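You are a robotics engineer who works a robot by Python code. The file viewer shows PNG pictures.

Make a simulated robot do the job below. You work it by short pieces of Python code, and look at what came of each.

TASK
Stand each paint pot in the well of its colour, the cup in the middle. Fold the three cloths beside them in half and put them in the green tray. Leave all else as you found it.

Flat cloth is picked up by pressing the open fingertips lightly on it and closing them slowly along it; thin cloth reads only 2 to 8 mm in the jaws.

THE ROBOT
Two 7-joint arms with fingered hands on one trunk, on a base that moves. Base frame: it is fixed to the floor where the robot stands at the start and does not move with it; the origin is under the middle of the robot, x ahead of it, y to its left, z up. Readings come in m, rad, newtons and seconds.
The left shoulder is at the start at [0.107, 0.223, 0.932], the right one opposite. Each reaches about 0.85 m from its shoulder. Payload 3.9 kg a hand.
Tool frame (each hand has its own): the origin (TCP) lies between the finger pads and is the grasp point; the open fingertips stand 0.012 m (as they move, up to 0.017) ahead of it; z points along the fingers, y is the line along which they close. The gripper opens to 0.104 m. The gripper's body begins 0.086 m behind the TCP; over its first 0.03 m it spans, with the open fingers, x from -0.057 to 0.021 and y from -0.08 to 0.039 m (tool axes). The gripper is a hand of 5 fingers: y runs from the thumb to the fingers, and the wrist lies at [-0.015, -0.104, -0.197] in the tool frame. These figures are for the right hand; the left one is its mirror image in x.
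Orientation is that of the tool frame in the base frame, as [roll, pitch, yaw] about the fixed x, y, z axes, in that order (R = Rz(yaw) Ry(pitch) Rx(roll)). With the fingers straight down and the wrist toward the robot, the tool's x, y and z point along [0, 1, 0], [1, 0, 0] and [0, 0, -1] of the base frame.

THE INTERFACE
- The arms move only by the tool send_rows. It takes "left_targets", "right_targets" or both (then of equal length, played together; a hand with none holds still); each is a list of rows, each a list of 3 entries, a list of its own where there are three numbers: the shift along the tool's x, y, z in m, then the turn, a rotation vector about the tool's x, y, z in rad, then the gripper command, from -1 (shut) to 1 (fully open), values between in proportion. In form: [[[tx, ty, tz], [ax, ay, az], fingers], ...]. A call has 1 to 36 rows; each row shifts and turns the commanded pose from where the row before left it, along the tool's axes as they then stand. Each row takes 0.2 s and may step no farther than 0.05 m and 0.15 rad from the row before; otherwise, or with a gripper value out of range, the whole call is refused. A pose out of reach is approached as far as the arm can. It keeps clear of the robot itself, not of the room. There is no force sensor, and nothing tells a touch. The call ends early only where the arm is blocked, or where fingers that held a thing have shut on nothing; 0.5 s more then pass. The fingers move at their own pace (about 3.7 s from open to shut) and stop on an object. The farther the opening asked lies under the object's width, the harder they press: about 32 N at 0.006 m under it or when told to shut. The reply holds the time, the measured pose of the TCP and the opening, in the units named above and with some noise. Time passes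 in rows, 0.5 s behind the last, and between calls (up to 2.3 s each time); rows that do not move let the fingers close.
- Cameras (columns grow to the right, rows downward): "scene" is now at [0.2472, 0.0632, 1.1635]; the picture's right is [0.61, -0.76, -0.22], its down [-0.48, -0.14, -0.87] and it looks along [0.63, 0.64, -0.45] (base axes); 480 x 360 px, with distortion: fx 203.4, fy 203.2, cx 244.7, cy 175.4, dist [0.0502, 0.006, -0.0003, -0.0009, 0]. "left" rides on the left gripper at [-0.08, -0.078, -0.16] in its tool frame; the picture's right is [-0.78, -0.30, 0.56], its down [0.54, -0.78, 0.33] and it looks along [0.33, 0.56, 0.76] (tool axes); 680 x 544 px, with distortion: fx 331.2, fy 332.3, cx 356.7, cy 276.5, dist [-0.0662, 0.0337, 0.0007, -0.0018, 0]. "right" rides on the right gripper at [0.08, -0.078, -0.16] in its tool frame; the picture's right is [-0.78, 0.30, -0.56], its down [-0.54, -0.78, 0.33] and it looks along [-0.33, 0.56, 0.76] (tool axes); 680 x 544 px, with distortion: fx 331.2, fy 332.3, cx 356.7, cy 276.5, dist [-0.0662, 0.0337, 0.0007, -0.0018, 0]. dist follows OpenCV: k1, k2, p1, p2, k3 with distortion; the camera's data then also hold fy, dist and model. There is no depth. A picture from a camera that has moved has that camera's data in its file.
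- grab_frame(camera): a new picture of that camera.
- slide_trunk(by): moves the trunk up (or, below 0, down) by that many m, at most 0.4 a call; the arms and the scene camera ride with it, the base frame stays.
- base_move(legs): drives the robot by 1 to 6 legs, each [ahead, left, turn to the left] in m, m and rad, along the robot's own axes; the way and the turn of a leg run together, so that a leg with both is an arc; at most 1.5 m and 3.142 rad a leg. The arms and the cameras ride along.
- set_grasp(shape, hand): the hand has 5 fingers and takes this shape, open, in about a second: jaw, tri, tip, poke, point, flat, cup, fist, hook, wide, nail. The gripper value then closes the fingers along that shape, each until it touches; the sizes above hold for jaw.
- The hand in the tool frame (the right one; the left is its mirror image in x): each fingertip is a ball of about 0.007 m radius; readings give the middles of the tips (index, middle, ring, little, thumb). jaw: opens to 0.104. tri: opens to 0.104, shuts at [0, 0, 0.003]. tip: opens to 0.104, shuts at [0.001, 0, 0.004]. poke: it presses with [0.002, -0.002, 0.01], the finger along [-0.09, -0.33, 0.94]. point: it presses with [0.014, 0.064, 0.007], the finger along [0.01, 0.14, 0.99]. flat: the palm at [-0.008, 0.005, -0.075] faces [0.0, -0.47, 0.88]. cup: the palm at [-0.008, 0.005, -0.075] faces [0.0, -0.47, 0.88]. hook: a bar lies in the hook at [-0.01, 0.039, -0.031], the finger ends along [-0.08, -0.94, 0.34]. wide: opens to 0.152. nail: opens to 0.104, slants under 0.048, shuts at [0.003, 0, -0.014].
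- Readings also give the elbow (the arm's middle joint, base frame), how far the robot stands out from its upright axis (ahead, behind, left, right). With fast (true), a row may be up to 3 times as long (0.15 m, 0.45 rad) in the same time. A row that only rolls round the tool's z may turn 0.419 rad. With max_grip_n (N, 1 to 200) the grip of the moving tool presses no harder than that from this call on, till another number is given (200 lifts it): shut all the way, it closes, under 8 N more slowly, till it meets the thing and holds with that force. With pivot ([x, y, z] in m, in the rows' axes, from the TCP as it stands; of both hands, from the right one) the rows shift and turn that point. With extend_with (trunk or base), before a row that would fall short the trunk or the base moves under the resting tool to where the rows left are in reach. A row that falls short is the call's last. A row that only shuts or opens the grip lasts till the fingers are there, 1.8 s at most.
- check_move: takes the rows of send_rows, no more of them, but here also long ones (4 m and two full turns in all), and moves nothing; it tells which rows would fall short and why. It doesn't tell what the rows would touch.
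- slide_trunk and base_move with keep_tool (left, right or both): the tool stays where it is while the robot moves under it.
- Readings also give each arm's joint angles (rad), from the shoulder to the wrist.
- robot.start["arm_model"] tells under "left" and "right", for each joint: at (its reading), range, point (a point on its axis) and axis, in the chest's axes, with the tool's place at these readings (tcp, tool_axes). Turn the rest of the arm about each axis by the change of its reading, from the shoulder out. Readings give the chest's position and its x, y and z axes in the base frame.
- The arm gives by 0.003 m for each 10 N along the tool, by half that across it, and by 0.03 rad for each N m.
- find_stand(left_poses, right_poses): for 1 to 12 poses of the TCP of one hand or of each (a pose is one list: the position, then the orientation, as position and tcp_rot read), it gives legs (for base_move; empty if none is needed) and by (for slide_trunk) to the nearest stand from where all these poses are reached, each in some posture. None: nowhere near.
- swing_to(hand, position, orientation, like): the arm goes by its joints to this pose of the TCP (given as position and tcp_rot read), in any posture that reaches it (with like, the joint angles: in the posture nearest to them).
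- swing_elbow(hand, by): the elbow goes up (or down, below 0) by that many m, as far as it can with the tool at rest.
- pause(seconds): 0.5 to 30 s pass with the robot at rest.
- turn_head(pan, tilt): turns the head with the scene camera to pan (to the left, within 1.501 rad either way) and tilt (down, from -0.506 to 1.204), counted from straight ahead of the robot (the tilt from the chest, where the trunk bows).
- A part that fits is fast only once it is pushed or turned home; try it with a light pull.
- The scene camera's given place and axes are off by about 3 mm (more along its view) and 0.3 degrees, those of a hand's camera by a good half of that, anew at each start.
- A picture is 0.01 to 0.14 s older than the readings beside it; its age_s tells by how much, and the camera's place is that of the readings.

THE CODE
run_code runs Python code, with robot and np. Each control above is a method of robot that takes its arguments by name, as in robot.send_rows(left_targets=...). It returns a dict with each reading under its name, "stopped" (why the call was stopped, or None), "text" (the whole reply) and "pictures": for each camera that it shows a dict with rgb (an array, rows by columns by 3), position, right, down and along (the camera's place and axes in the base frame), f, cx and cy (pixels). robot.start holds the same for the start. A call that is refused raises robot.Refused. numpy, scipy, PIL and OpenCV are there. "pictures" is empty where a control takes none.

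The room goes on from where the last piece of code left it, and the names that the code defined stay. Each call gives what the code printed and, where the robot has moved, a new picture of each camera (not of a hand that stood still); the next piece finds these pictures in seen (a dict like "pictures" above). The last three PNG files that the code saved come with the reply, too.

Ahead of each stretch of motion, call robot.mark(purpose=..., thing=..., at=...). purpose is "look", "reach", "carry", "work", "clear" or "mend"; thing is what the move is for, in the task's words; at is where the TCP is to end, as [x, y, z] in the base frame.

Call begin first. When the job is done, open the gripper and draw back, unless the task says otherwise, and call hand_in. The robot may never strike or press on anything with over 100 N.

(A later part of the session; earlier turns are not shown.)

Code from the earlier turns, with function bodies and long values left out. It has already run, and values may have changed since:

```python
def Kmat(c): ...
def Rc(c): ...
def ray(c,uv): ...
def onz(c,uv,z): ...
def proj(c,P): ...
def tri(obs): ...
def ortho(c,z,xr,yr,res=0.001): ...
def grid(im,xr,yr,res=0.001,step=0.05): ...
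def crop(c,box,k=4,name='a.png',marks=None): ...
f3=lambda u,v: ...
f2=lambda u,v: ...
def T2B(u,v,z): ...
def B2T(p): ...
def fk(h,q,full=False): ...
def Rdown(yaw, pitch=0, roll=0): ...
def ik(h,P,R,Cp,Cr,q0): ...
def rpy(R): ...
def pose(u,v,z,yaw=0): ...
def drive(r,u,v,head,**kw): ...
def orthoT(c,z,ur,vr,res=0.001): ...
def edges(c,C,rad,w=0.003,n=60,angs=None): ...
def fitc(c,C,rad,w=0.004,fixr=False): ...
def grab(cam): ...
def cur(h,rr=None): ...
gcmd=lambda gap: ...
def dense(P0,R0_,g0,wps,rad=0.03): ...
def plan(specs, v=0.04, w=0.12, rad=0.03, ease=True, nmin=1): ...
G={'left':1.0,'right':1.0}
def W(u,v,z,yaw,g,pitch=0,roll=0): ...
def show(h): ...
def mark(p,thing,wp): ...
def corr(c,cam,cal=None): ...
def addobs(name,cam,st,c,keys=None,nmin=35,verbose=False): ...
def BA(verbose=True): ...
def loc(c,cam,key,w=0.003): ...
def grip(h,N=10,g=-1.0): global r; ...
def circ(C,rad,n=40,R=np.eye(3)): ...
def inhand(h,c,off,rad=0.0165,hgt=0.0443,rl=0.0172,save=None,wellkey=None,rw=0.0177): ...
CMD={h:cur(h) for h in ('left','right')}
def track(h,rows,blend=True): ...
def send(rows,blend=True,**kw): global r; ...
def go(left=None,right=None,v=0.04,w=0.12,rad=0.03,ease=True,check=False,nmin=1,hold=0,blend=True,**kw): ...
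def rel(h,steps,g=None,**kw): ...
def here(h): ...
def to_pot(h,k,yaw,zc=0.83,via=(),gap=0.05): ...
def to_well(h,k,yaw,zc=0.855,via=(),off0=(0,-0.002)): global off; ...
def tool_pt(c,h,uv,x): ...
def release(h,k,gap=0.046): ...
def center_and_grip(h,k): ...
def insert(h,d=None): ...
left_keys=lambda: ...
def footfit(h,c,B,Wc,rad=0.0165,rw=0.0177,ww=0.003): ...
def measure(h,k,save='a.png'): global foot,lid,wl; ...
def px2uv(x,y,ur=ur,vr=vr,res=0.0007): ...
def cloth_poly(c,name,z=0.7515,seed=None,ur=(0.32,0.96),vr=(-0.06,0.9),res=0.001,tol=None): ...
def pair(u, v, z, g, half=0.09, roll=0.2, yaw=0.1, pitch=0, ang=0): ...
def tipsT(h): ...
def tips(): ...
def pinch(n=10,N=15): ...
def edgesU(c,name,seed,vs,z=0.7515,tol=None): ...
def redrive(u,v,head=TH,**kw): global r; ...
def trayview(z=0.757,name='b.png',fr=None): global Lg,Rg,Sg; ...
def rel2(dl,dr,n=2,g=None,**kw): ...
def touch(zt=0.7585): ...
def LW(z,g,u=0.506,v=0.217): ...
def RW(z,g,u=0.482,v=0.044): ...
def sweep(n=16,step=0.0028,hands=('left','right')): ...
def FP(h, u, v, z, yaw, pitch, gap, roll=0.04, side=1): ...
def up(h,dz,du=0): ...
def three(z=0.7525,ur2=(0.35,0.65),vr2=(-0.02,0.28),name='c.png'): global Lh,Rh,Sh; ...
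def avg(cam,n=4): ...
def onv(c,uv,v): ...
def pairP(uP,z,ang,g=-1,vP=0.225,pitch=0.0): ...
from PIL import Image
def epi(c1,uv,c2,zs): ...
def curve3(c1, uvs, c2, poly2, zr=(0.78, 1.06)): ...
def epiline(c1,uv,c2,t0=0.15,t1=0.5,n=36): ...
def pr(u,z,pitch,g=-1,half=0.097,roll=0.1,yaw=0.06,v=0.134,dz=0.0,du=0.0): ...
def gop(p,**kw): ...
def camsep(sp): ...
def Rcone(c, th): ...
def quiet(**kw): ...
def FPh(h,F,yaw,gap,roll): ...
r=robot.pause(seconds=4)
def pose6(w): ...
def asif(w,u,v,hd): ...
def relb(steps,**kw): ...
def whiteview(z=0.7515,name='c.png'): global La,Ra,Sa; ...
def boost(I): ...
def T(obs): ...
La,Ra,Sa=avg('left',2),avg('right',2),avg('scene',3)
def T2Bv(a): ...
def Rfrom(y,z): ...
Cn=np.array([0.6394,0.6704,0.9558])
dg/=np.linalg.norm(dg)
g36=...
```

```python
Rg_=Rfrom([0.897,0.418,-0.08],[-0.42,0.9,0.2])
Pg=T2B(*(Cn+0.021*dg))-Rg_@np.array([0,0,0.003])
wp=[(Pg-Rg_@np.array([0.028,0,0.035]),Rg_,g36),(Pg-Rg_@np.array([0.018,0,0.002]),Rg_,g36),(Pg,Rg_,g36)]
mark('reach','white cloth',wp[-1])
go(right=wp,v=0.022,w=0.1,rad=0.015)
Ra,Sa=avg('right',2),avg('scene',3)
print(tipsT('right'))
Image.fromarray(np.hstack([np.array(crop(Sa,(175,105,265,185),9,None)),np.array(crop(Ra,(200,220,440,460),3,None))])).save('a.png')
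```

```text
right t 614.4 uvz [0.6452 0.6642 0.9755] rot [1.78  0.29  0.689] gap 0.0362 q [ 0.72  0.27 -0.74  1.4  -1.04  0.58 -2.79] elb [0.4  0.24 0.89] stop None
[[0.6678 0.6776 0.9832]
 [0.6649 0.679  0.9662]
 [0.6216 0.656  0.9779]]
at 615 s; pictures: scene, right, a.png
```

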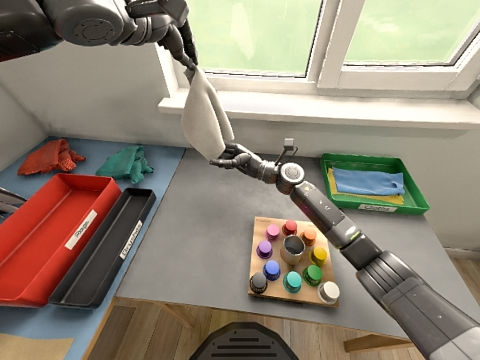

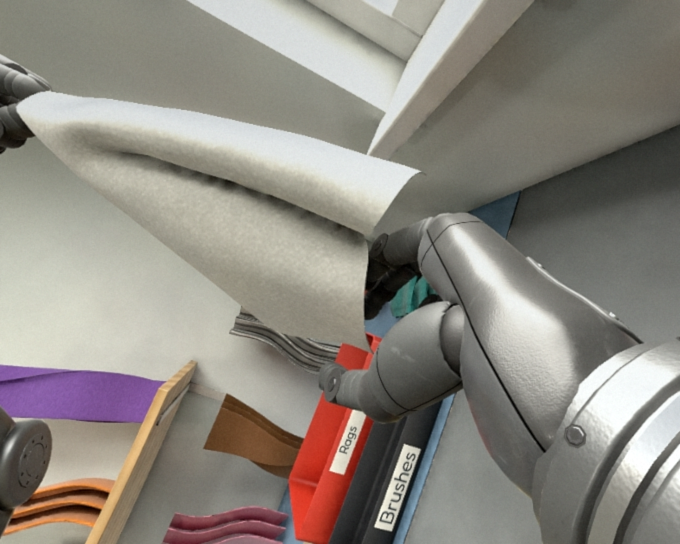

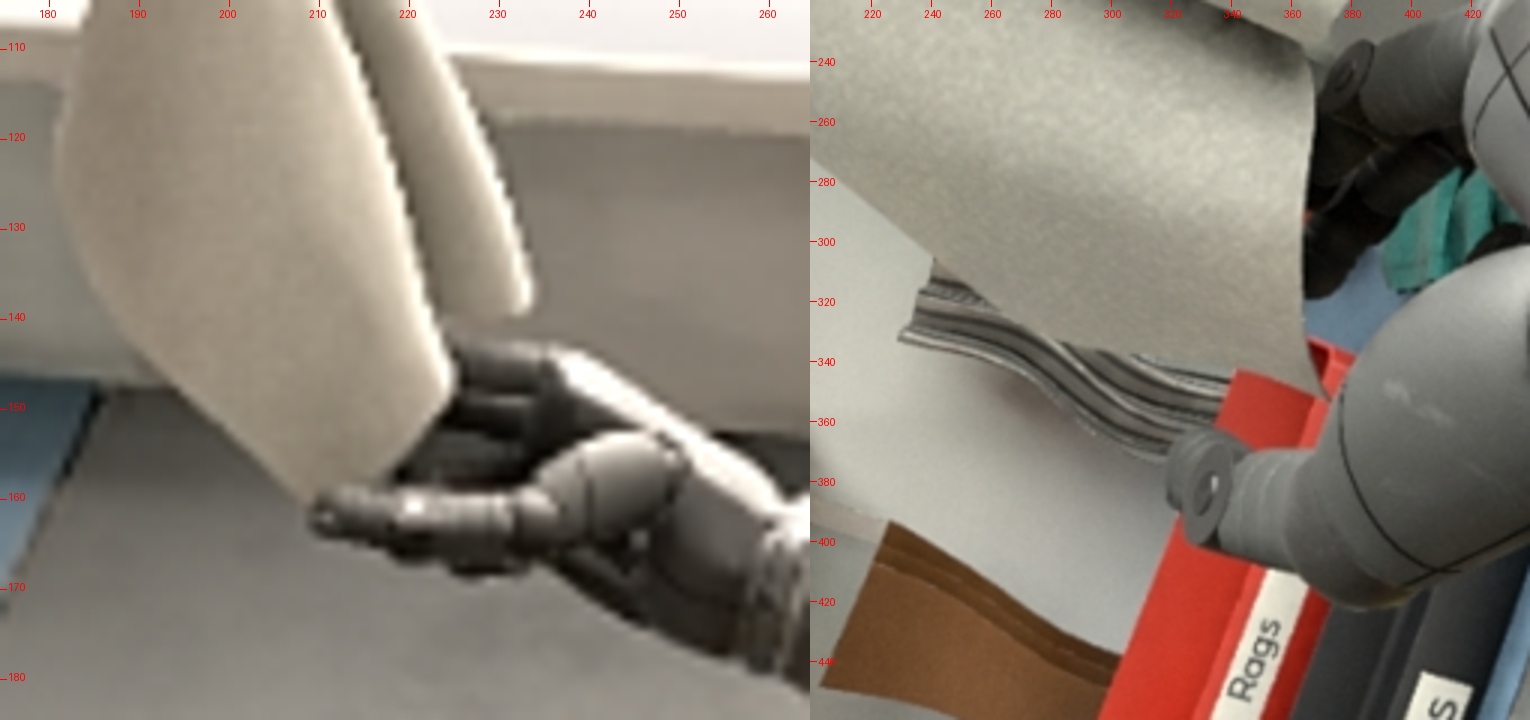

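```python
print(proj(Ra,T2B(*Cn)), proj(Ra,cur('right')[0]+cur('right')[1]@np.array([0,0,0.003])))
robot.mark(purpose='reach',thing='white cloth',at=[float(a) for a in Pg])
send({'right_targets':[[[0,0,0],[0,0,0],-1]]},False,max_grip_n=20)
Ra,Sa=avg('right',2),avg('scene',3)
print(r['right_fingertips'])
Image.fromarray(np.hstack([np.array(crop(Sa,(175,105,265,185),9,None)),np.array(crop(Ra,(200,220,440,460),3,None))])).save('a.png')
```

```text
[371.6214 354.8215] [346.0801 336.8371]
right t 616.7 uvz [0.6452 0.6639 0.9754] rot [1.78  0.29  0.689] gap 0.0 q [ 0.72  0.27 -0.74  1.4  -1.04  0.58 -2.79] elb [0.4  0.24 0.89] stop None
[[0.0105, 0.0031, 0.0045], [-0.0078, 0.0015, 0.0052], [-0.0253, -0.0074, -0.0563], [-0.0364, -0.008, -0.0619], [-0.0007, -0.0081, 0.0042]]
at 618 s; pictures: scene, right, a.png
```

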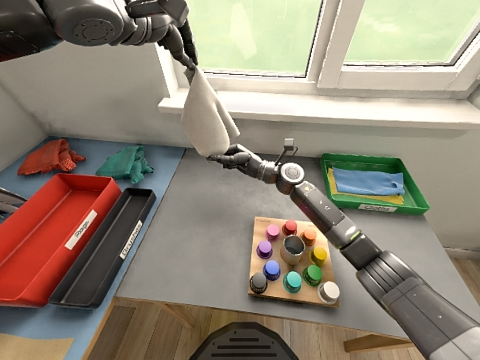

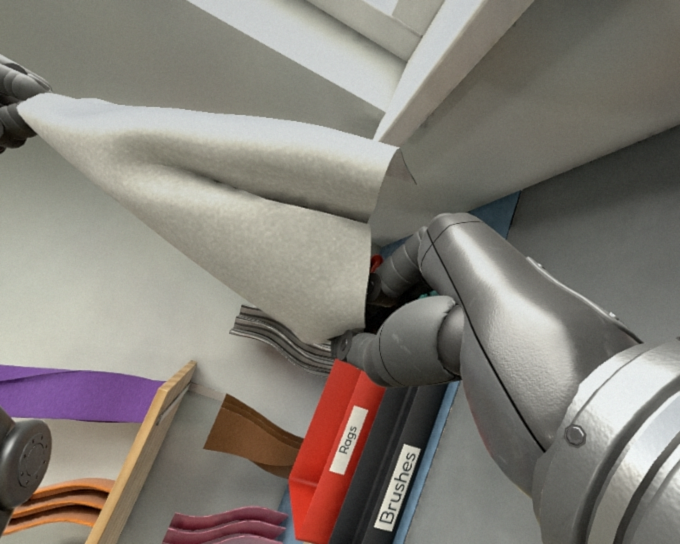

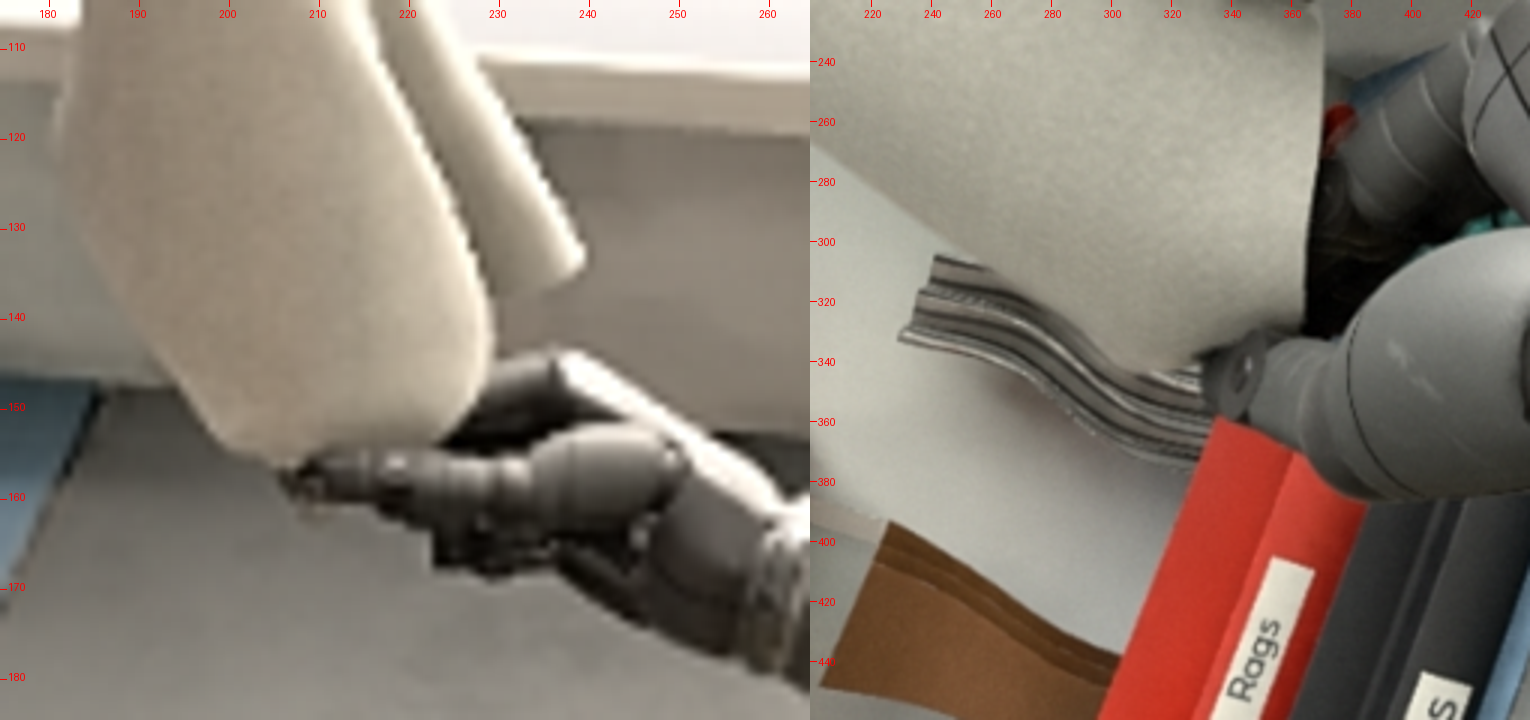

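```python
for vh in (0.56,0.62,0.68):
  for yw,rl in ((1.22,-0.72),(1.1,-0.5)):
    Rw=[W(0.66,vh-0.02,1.0,0.45,-1,0.05,1.1),W(0.69,vh-0.04,1.09,0.7,-1,0.12,0.2),W(0.70,vh,1.14,yw,-1,0.2,rl)]
    Lw=[W(0.70,vh+0.14,1.14,-0.1,-1,0.4,-0.4),W(0.69,vh+0.17,1.03,-0.1,-1,0.2,-0.9),W(0.69,vh+0.08,0.925,-0.1,-1,0,-1.45)]
    sp={'left':dense(*CMD['left'],G['left'],Lw,rad=0.06),'right':dense(*CMD['right'],G['right'],Rw,rad=0.06)}
    print(vh,yw,rl,quiet(left=Lw,right=Rw,v=0.025,w=0.12,rad=0.06));print(camsep(sp))
```

```text
0.56 1.22 -0.72 (True, '23 every row is in reach\nleft \n')
[[0.223 0.209 0.204 0.2   0.195 0.19  0.195 0.199 0.199 0.206 0.23 ]
 [0.334 0.324 0.322 0.319 0.315 0.313 0.315 0.316 0.321 0.324 0.332]]
0.56 1.1 -0.5 (True, '21 every row is in reach\nleft \n')
[[0.223 0.209 0.204 0.2   0.195 0.19  0.195 0.199 0.199 0.206 0.23 ]
 [0.334 0.324 0.322 0.319 0.315 0.313 0.315 0.317 0.324 0.329 0.341]]
0.62 1.22 -0.72 (True, '23 every row is in reach\nleft \n')
[[0.223 0.209 0.205 0.202 0.196 0.19  0.195 0.199 0.199 0.206 0.23 ]
 [0.334 0.324 0.323 0.322 0.318 0.313 0.315 0.316 0.321 0.324 0.332]]
0.62 1.1 -0.5 (True, '21 every row is in reach\nleft \n')
[[0.223 0.209 0.205 0.202 0.196 0.19  0.195 0.199 0.199 0.206 0.23 ]
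 [0.334 0.324 0.323 0.322 0.318 0.313 0.315 0.317 0.324 0.329 0.341]]
0.68 1.22 -0.72 (True, '23 every row is in reach\nleft \n')
[[0.223 0.209 0.204 0.201 0.195 0.19  0.195 0.199 0.199 0.206 0.23 ]
 [0.334 0.324 0.322 0.32  0.315 0.313 0.315 0.316 0.321 0.324 0.332]]
0.68 1.1 -0.5 (True, '21 every row is in reach\nleft \n')
[[0.223 0.209 0.204 0.201 0.195 0.19  0.195 0.199 0.199 0.206 0.23 ]
 [0.334 0.324 0.322 0.32  0.315 0.313 0.315 0.317 0.324 0.329 0.341]]
at 618 s; pictures: scene
```

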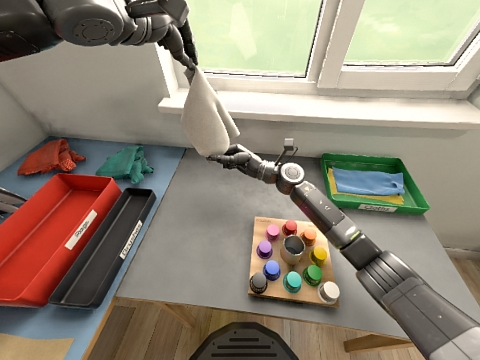

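```python
vh=0.60
Rw=[W(0.66,vh-0.01,1.0,0.45,-1,0.05,1.1),W(0.69,vh-0.04,1.09,0.7,-1,0.12,0.2),W(0.70,vh,1.14,1.22,-1,0.2,-0.72)]
Lw=[W(0.70,vh+0.145,1.14,-0.1,-1,0.4,-0.4),W(0.69,vh+0.17,1.03,-0.1,-1,0.2,-0.9),W(0.70,vh+0.08,0.925,-0.1,-1,0,-1.45)]
mark('mend','white cloth',Rw[-1])
go(left=Lw,right=Rw,v=0.025,w=0.12,rad=0.06)
La,Ra,Sa=avg('left',2),avg('right',2),avg('scene',3)
crop(Sa,(170,60,290,210),6,'a.png')
```

```text
left t 624.1 uvz [0.6993 0.6801 0.9255] rot [-1.45  -0.203  0.09 ] gap 0.0 q [ 0.87  0.66 -0.87  1.24  2.44 -0.75 -0.03] elb [0.32 0.95 0.96] stop None
right t 624.1 uvz [0.6997 0.5992 1.1402] rot [-0.678 -0.335  1.263] gap 0.0 q [ 1.85  0.4  -1.39  1.74 -2.22  1.14 -2.94] elb [0.5  0.22 1.2 ] stop None
at 626 s; pictures: scene, right, left, a.png
```

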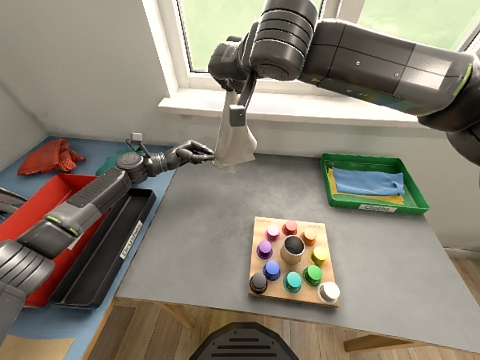

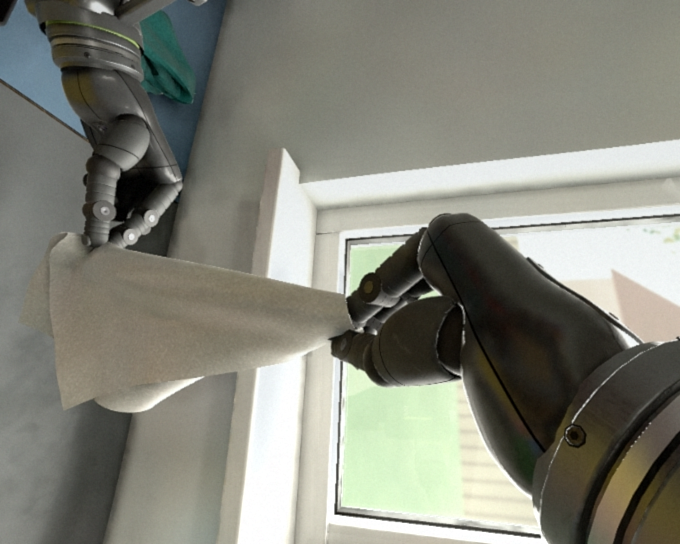

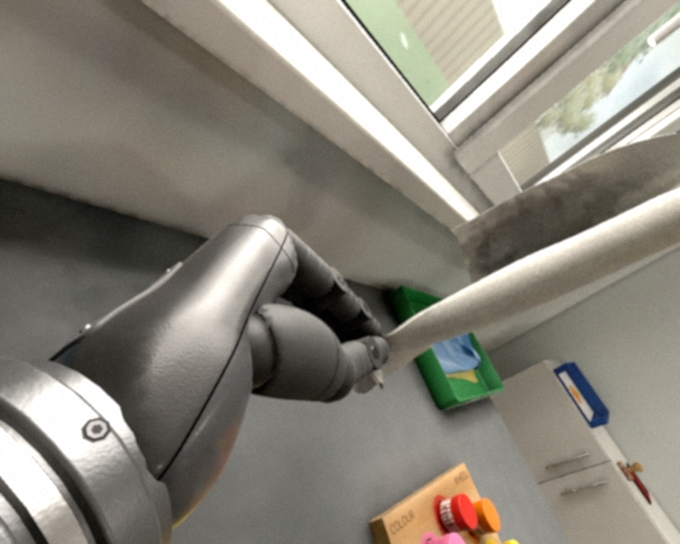

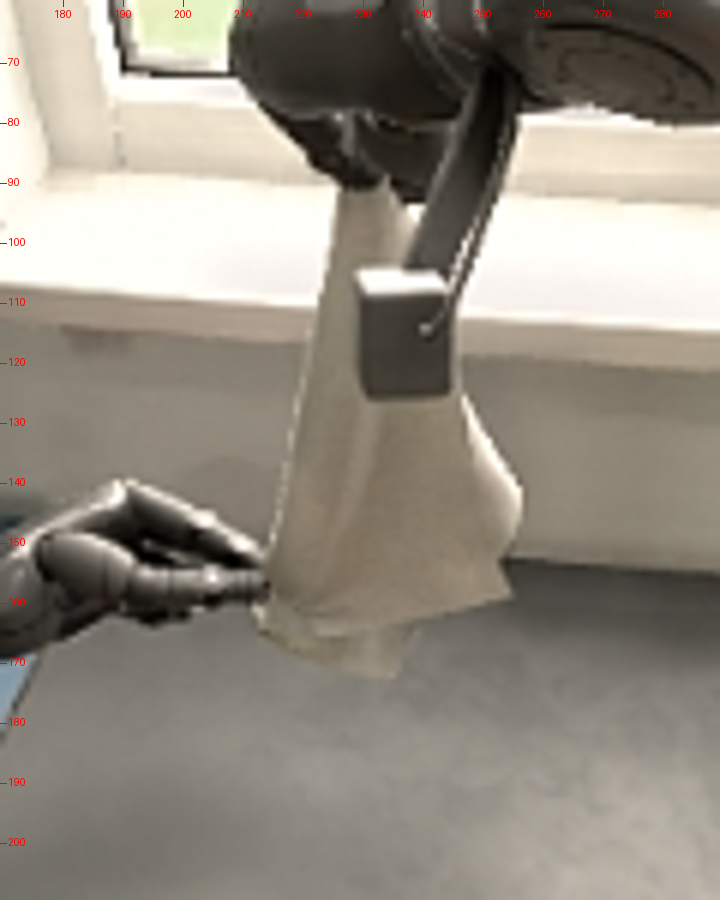

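```python
Lw=[W(0.70,0.68,0.925,-0.1,gcmd(0.03),0,-1.45),W(0.68,0.745,0.915,-0.1,g36,0,-1.45)]
mark('clear','white cloth',Lw[-1])
send({'left_targets':[[[0,0,0],[0,0,0],gcmd(0.03)]]},False)
go(left=Lw[1:],v=0.02)
La,Ra,Sa=avg('left',2),avg('right',2),avg('scene',3)
crop(Sa,(170,60,290,210),6,'a.png')
```

```text
left t 626.9 uvz [0.6993 0.6801 0.9254] rot [-1.45  -0.203  0.09 ] gap 0.0302 q [ 0.87  0.66 -0.87  1.24  2.44 -0.75 -0.03] elb [0.32 0.95 0.96] stop None
left t 629.3 uvz [0.6797 0.7451 0.915 ] rot [-1.45  -0.203  0.083] gap 0.0352 q [ 0.81  0.74 -0.77  1.17  2.49 -0.91 -0.1 ] elb [0.29 0.97 0.96] stop None
at 635 s; pictures: scene, left, a.png
```

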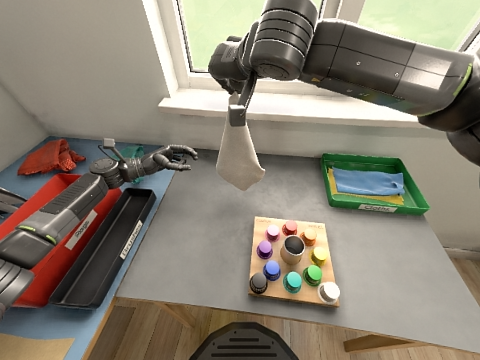

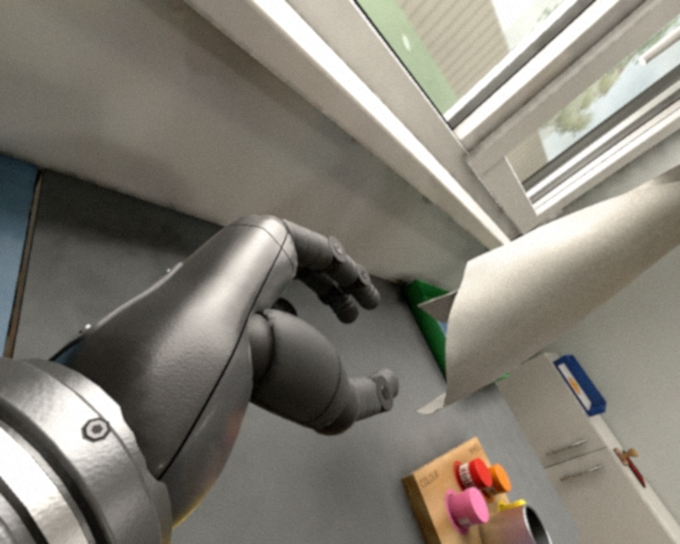

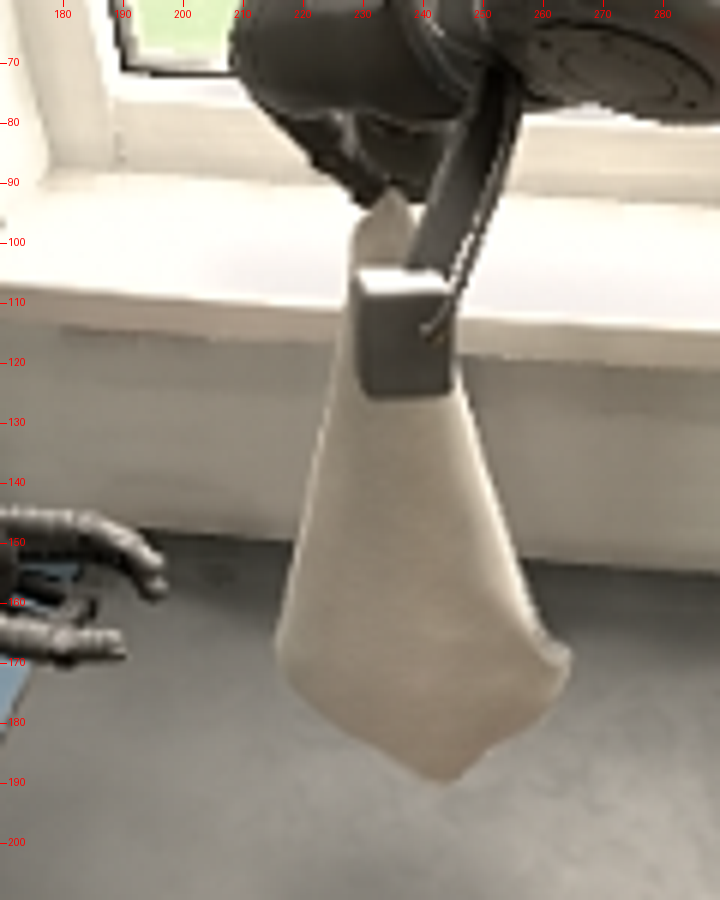

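```python
La,Ra,Sa=avg('left',3),avg('right',3),avg('scene',3)
crop(La,(390,150,680,440),4,'a.png'); crop(Ra,(0,220,400,460),3,'b.png')
```

```text
at 639 s; pictures: a.png, b.png
```

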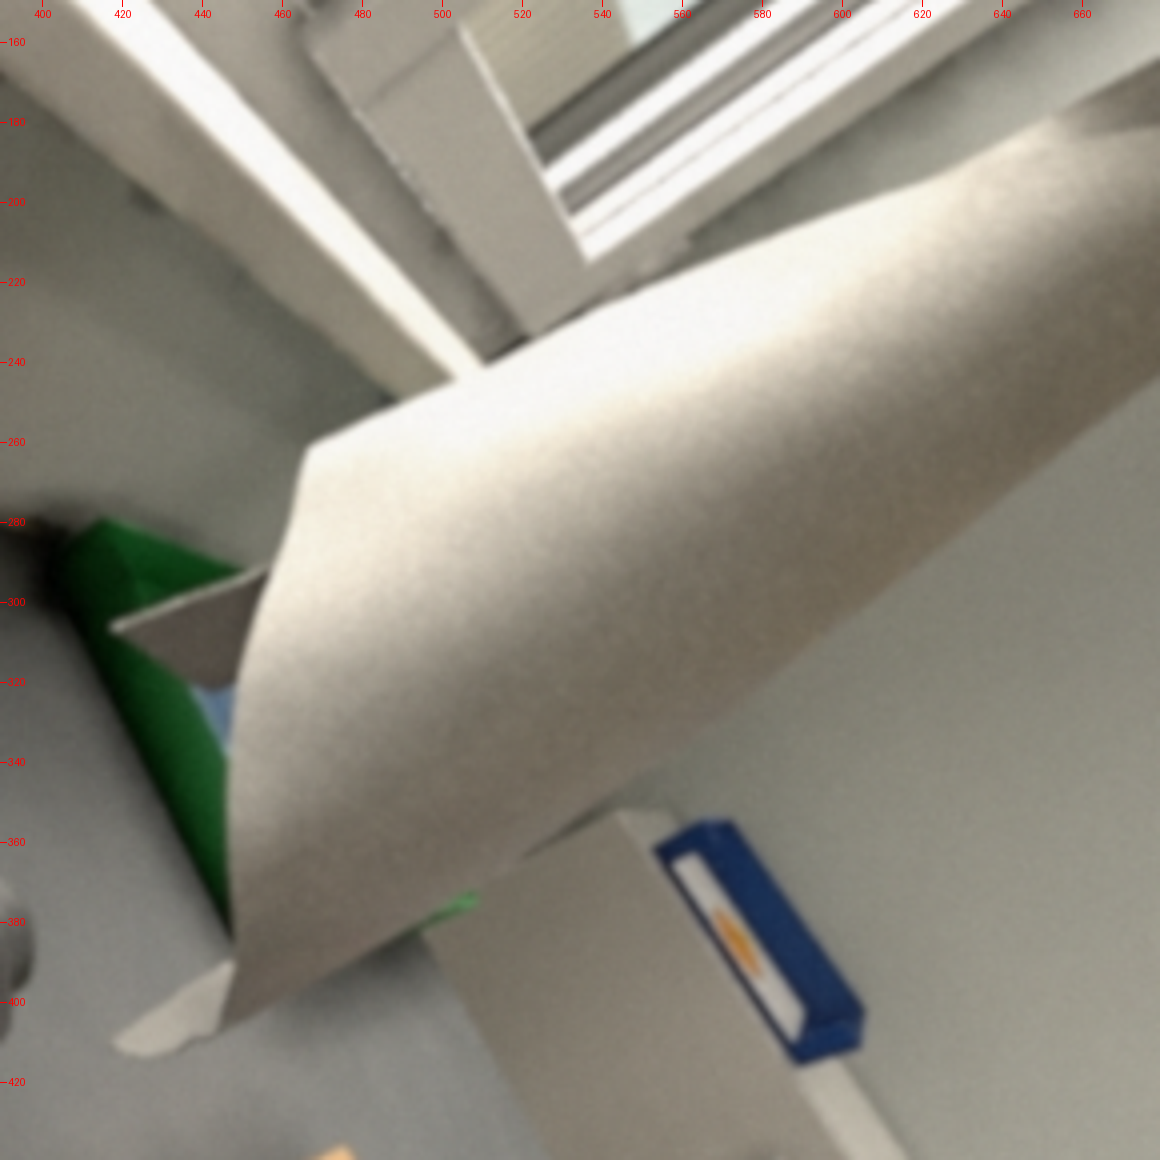

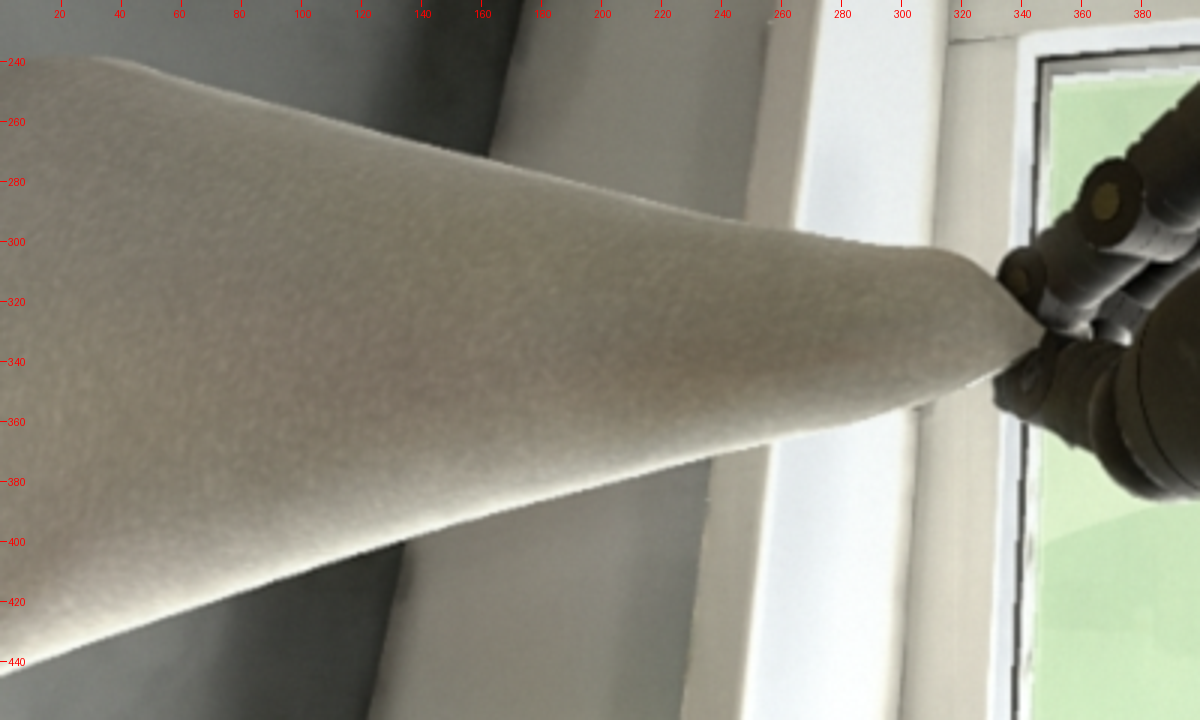

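```python
def onsph(c,uv,C,rad_):
    d=ray(c,np.array(uv,float));o=c['position']-C;b=o@d;disc=b*b-(o@o-rad_**2)
    if disc<0: return None
    return [np.round(B2T(c['position']+t*d),4) for t in (-b-np.sqrt(disc),-b+np.sqrt(disc))]
Pp=cur('right')[0]+cur('right')[1]@np.array([0,0,0.003])
print(B2T(Pp),B2T(La['position']),B2T(Sa['position']))
for nm,uv in (('cornerL',(466.5,261)),('cornerR',(417,306)),('bottom',(418,410))):
    for rd in (0.228,0.236,0.244,0.33):
        print(nm,rd,onsph(La,uv,Pp,rd))
print('bottom',T([(La,(418,410)),(Sa,(243.5,190.5))]))
polyS=[(215.5,168),(217,173),(222,178),(229,182.5),(236,187),(243.5,190.5)]
print(np.round(curve3(La,[(466.5,261),(462,278),(456,296),(450,315),(447,340),(447,365),(448,385),(444,406)],Sa,polyS),4))
```

```text
[0.7019 0.5991 1.1377] [0.6214 0.8984 1.0123] [0.2411 0.5256 1.3504]
cornerL 0.228 [array([0.6732, 0.7714, 0.9912]), array([0.7823, 0.5041, 0.9466])]
cornerL 0.236 [array([0.6686, 0.7826, 0.993 ]), array([0.7868, 0.493 , 0.9447])]
cornerL 0.244 [array([0.6643, 0.7933, 0.9948]), array([0.7912, 0.4823, 0.943 ])]
cornerL 0.33 [array([0.6233, 0.8937, 1.0115]), array([0.8322, 0.3818, 0.9262])]
cornerR 0.228 [array([0.6903, 0.7157, 0.9421]), array([0.7171, 0.6446, 0.9148])]
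cornerR 0.236 [array([0.6794, 0.7445, 0.9532]), array([0.7279, 0.6158, 0.9037])]
cornerR 0.244 [array([0.6718, 0.7645, 0.9609]), array([0.7355, 0.5958, 0.896 ])]
cornerR 0.33 [array([0.6233, 0.8932, 1.0103]), array([0.784 , 0.4671, 0.8466])]
bottom 0.228 None
bottom 0.236 None
bottom 0.244 None
bottom 0.33 [array([0.6219, 0.8922, 1.009 ]), array([0.652 , 0.5387, 0.8171])]
bottom (array([0.6481, 0.5732, 0.8349]), [1.4, 0.4])
[[ 0.7153  0.6683  0.974  27.5421]
 [ 0.708   0.6642  0.9639 23.1999]
 [ 0.7     0.6614  0.9525 18.4744]
 [ 0.6909  0.6592  0.9406 13.4957]
 [ 0.6763  0.6582  0.9288  7.3292]
 [ 0.6605  0.6584  0.9198  1.4597]
 [ 0.6482  0.6547  0.9118  0.0676]
 [ 0.638   0.6305  0.8905  0.049 ]]
at 639 s; pictures: none, as the robot has not moved
```

```python
print([ (j['range']) for j in robot.start['arm_model']['right']['joints']] if 'joints' in robot.start['arm_model']['right'] else robot.start['arm_model']['right'])
for pos in ((0.70,0.60,1.14),(0.72,0.52,1.14)):
  for rl in (-1.1,-1.4,-1.7):
    s_=''
    for yw in (1.0,1.3,1.6,1.9):
        for pt in (0.3,0,-0.3):
            ok,tx=quiet(right=[W(*pos,yw,-1,pt,rl)],v=0.05,w=0.15)
            s_+='Y' if ok else '.'
        s_+=' '
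    print(pos,rl,s_)
```

```text
{'at': [2.4274, 0.30404, -1.41494, 1.79891, -1.67569, 1.71112, -1.6647], 'range': [[-1.15192, 2.96706], [-0.40143, 2.56563], [-2.56563, 2.56563], [0.03491, 2.51327], [-2.86234, 2.86234], [-2.00713, 2.00713], [-3.00197, 3.00197]], 'point': [[0.0382, -0.1555, -0.0001], [0.0383, -0.225, -0.0003], [0.0996, -0.2546, 0.0706], [0.2441, -0.3046, 0.2427], [0.25, -0.2108, 0.2732], [0.2361, -0.0082, 0.3052], [0.2823, -0.0081, 0.2754]], 'axis': [[0.0007, -1.0, -0.002], [0.7569, 0.0019, -0.6536], [0.6238, -0.3004, 0.7216], [-0.778, -0.1499, 0.6101], [-0.0679, 0.9855, 0.1556], [-0.5397, 0.0949, -0.8365], [0.8404, 0.0016, -0.542]], 'slides': [False, False, False, False, False, False, False], 'tcp': [0.4021, 0.0072, 0.1562], 'tool_axes': [[-0.0008, 1.0, 0.0018], [0.9386, 0.0001, 0.345], [0.345, 0.0019, -0.9386]]}
(0.7, 0.6, 1.14) -1.1 YYY YYY YYY YYY 
(0.7, 0.6, 1.14) -1.4 YYY YYY .YY .YY 
(0.7, 0.6, 1.14) -1.7 YYY YYY ... ... 
(0.72, 0.52, 1.14) -1.1 YYY YYY YYY YY. 
(0.72, 0.52, 1.14) -1.4 YYY .YY .YY .YY 
(0.72, 0.52, 1.14) -1.7 YYY ... ... ...
at 639 s; pictures: scene
```

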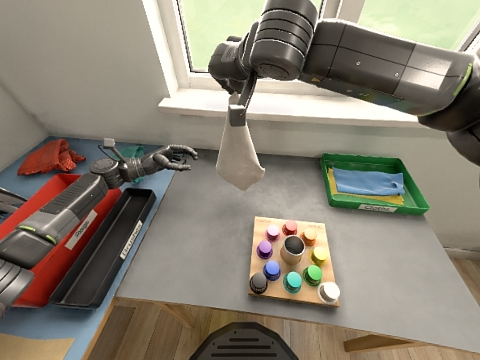

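```python
Rw=[W(0.705,0.605,1.145,1.55,-1,0.0,-1.42)]
mark('mend','white cloth',Rw[-1])
go(right=Rw,v=0.02,w=0.09)
La,Ra,Sa=avg('left',3),avg('right',2),avg('scene',4)
crop(Sa,(170,70,290,220),6,'a.png');crop(La,(360,150,680,470),3,'b.png')
```

```text
right t 641.6 uvz [0.7049 0.6053 1.1451] rot [-1.418 -0.208  1.728] gap 0.0 q [ 2.05  0.43 -1.86  1.95 -2.86  0.91 -2.85] elb [0.48 0.21 1.25] stop None
at 649 s; pictures: scene, right, a.png, b.png
```

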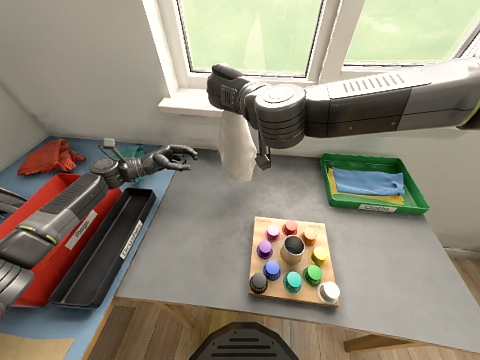

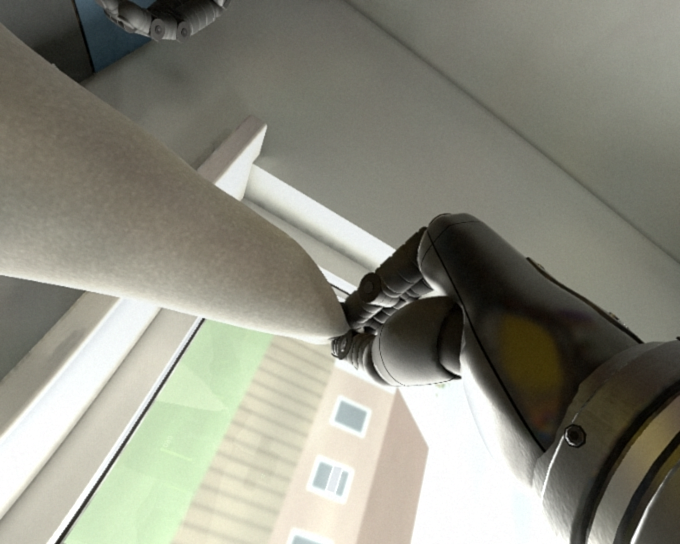

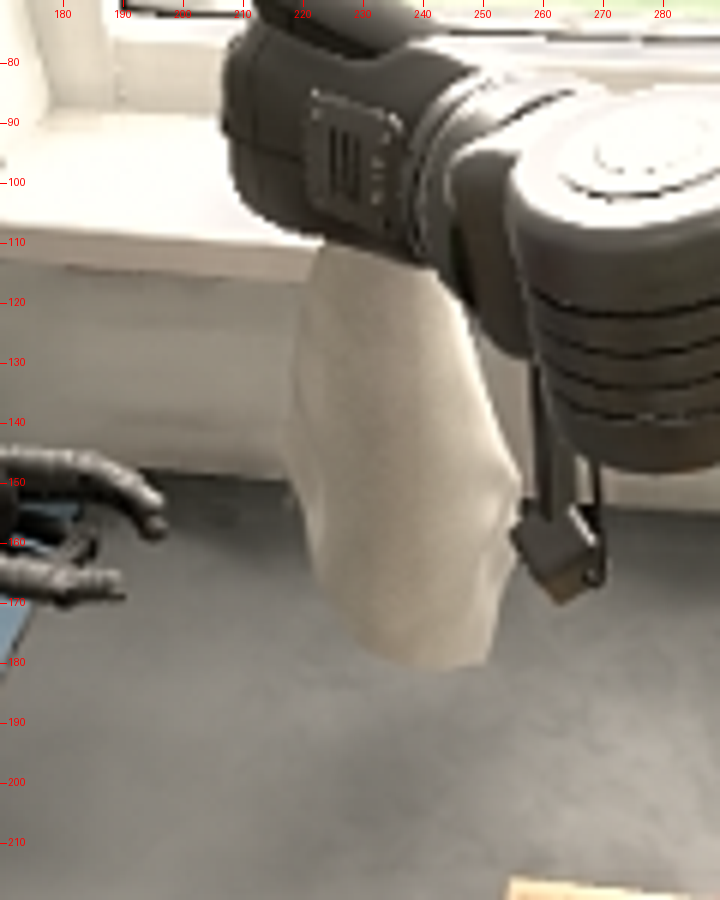

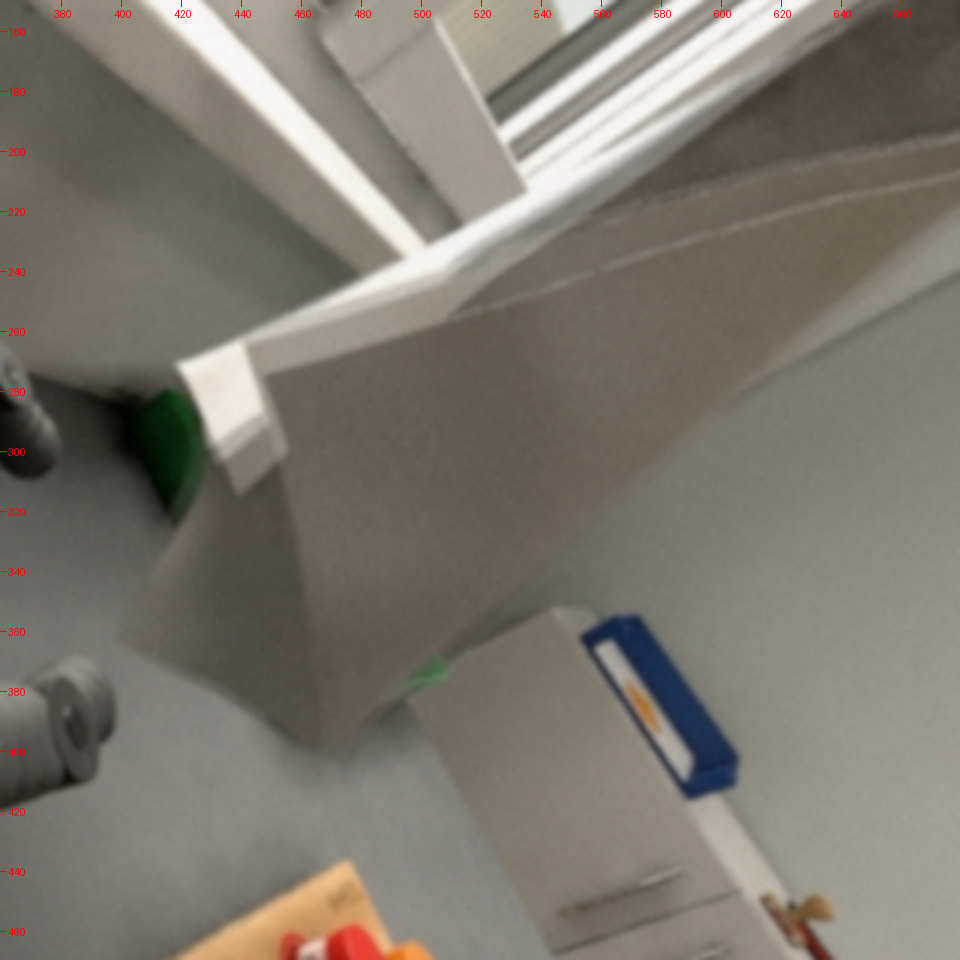

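```python
f_=[grab('left') for _ in range(3)]
print([float(np.abs(f_[i]['rgb'].astype(float)-f_[i+1]['rgb'])[230:420,400:600].mean()) for i in range(2)])
La=f_[-1];Sa=grab('scene');Ra=grab('right')
crop(Sa,(170,70,290,220),6,'a.png');crop(La,(360,150,680,470),3,'b.png')
```

```text
Traceback (most recent call last):
  File "code208", line 2, in <module>
    print([float(np.abs(f_[i]['rgb'].astype(float)-f_[i+1]['rgb'])[230:420,400:600].mean()) for i in range(2)])
                        ~~~~~^^^^^^^
TypeError: tuple indices must be integers or slices, not str
at 654 s; pictures: none, as the robot has not moved
```

```python
f_=[avg('left',1) for _ in range(3)]
print([float(np.abs(f_[i]['rgb'].astype(float)-f_[i+1]['rgb'])[230:420,400:600].mean()) for i in range(2)])
La=f_[-1];Sa=avg('scene',1);Ra=avg('right',1)
crop(Sa,(170,70,290,220),6,'a.png');crop(La,(360,150,680,470),3,'b.png')
```

```text
[6.407622807017544, 6.9366666666666665]
at 660 s; pictures: a.png, b.png
```

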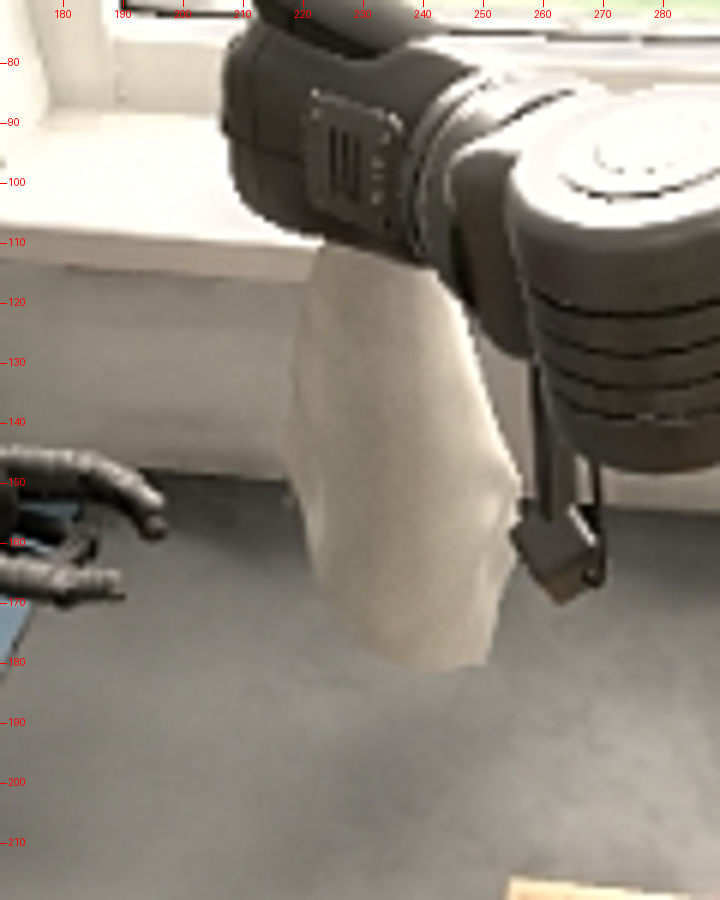

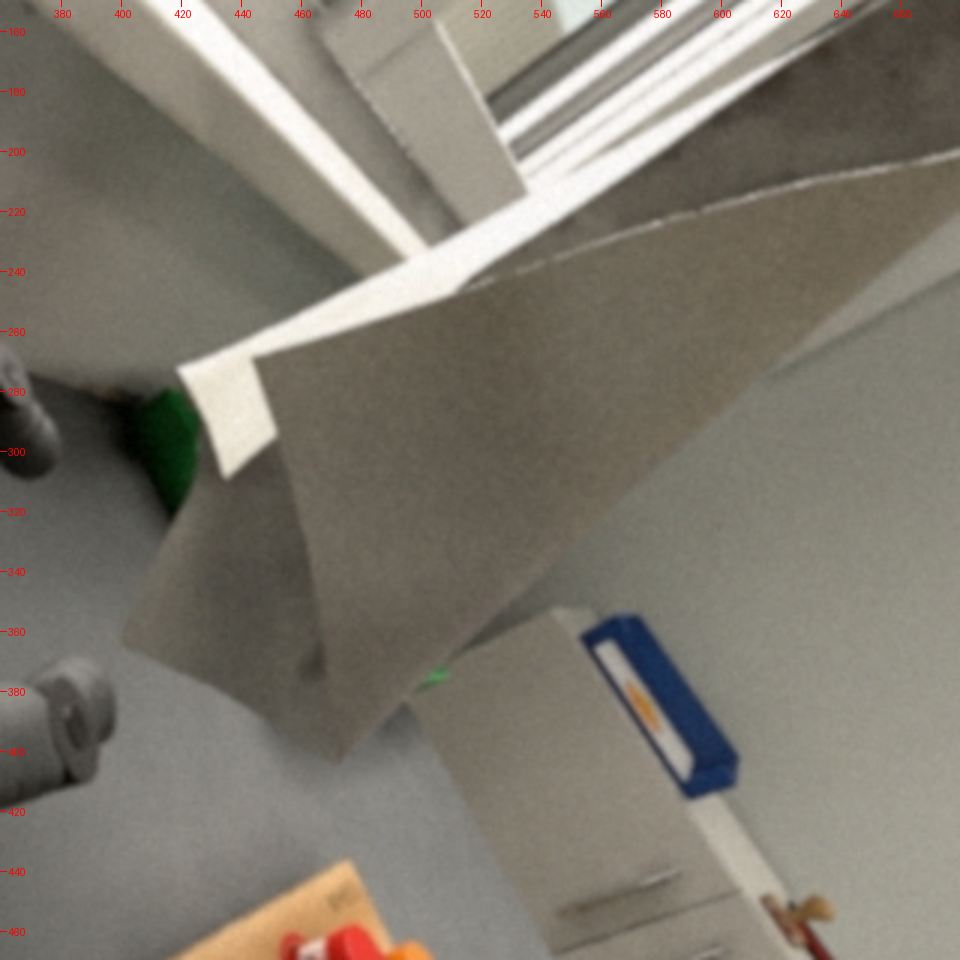

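```python
fl=[];fs=[]
for i in range(4):
    fl.append(avg('left',1));fs.append(avg('scene',1))
Image.fromarray(np.hstack([np.array(crop(c_,(410,240,490,330),5,None)) for c_ in fl])).save('a.png')
Image.fromarray(np.hstack([np.array(crop(c_,(205,125,245,185),10,None)) for c_ in fs])).save('b.png')
La,Sa=fl[-1],fs[-1]
print(T([(La,(443.5,268.5)),(Sa,(217,153))]))
Pp=cur('right')[0]+cur('right')[1]@np.array([0,0,0.003])
for rd in (0.2,0.21,0.22,0.23): print(rd,onsph(La,(443.5,268.5),Pp,rd),onsph(La,(434,309),Pp,rd))
```

```text
(array([0.7132, 0.6638, 0.9454]), [18.4, 4.6])
0.2 [array([0.7153, 0.6813, 0.9598]), array([0.7349, 0.6361, 0.9489])] None
0.21 [array([0.6984, 0.7203, 0.9693]), array([0.7518, 0.597 , 0.9395])] None
0.22 [array([0.6882, 0.7438, 0.975 ]), array([0.762 , 0.5735, 0.9338])] [array([0.6919, 0.6884, 0.9416]), array([0.7029, 0.6555, 0.9305])]
0.23 [array([0.68  , 0.7629, 0.9796]), array([0.7702, 0.5544, 0.9292])] [array([0.6763, 0.7347, 0.9572]), array([0.7185, 0.6092, 0.9149])]
at 668 s; pictures: a.png, b.png
```

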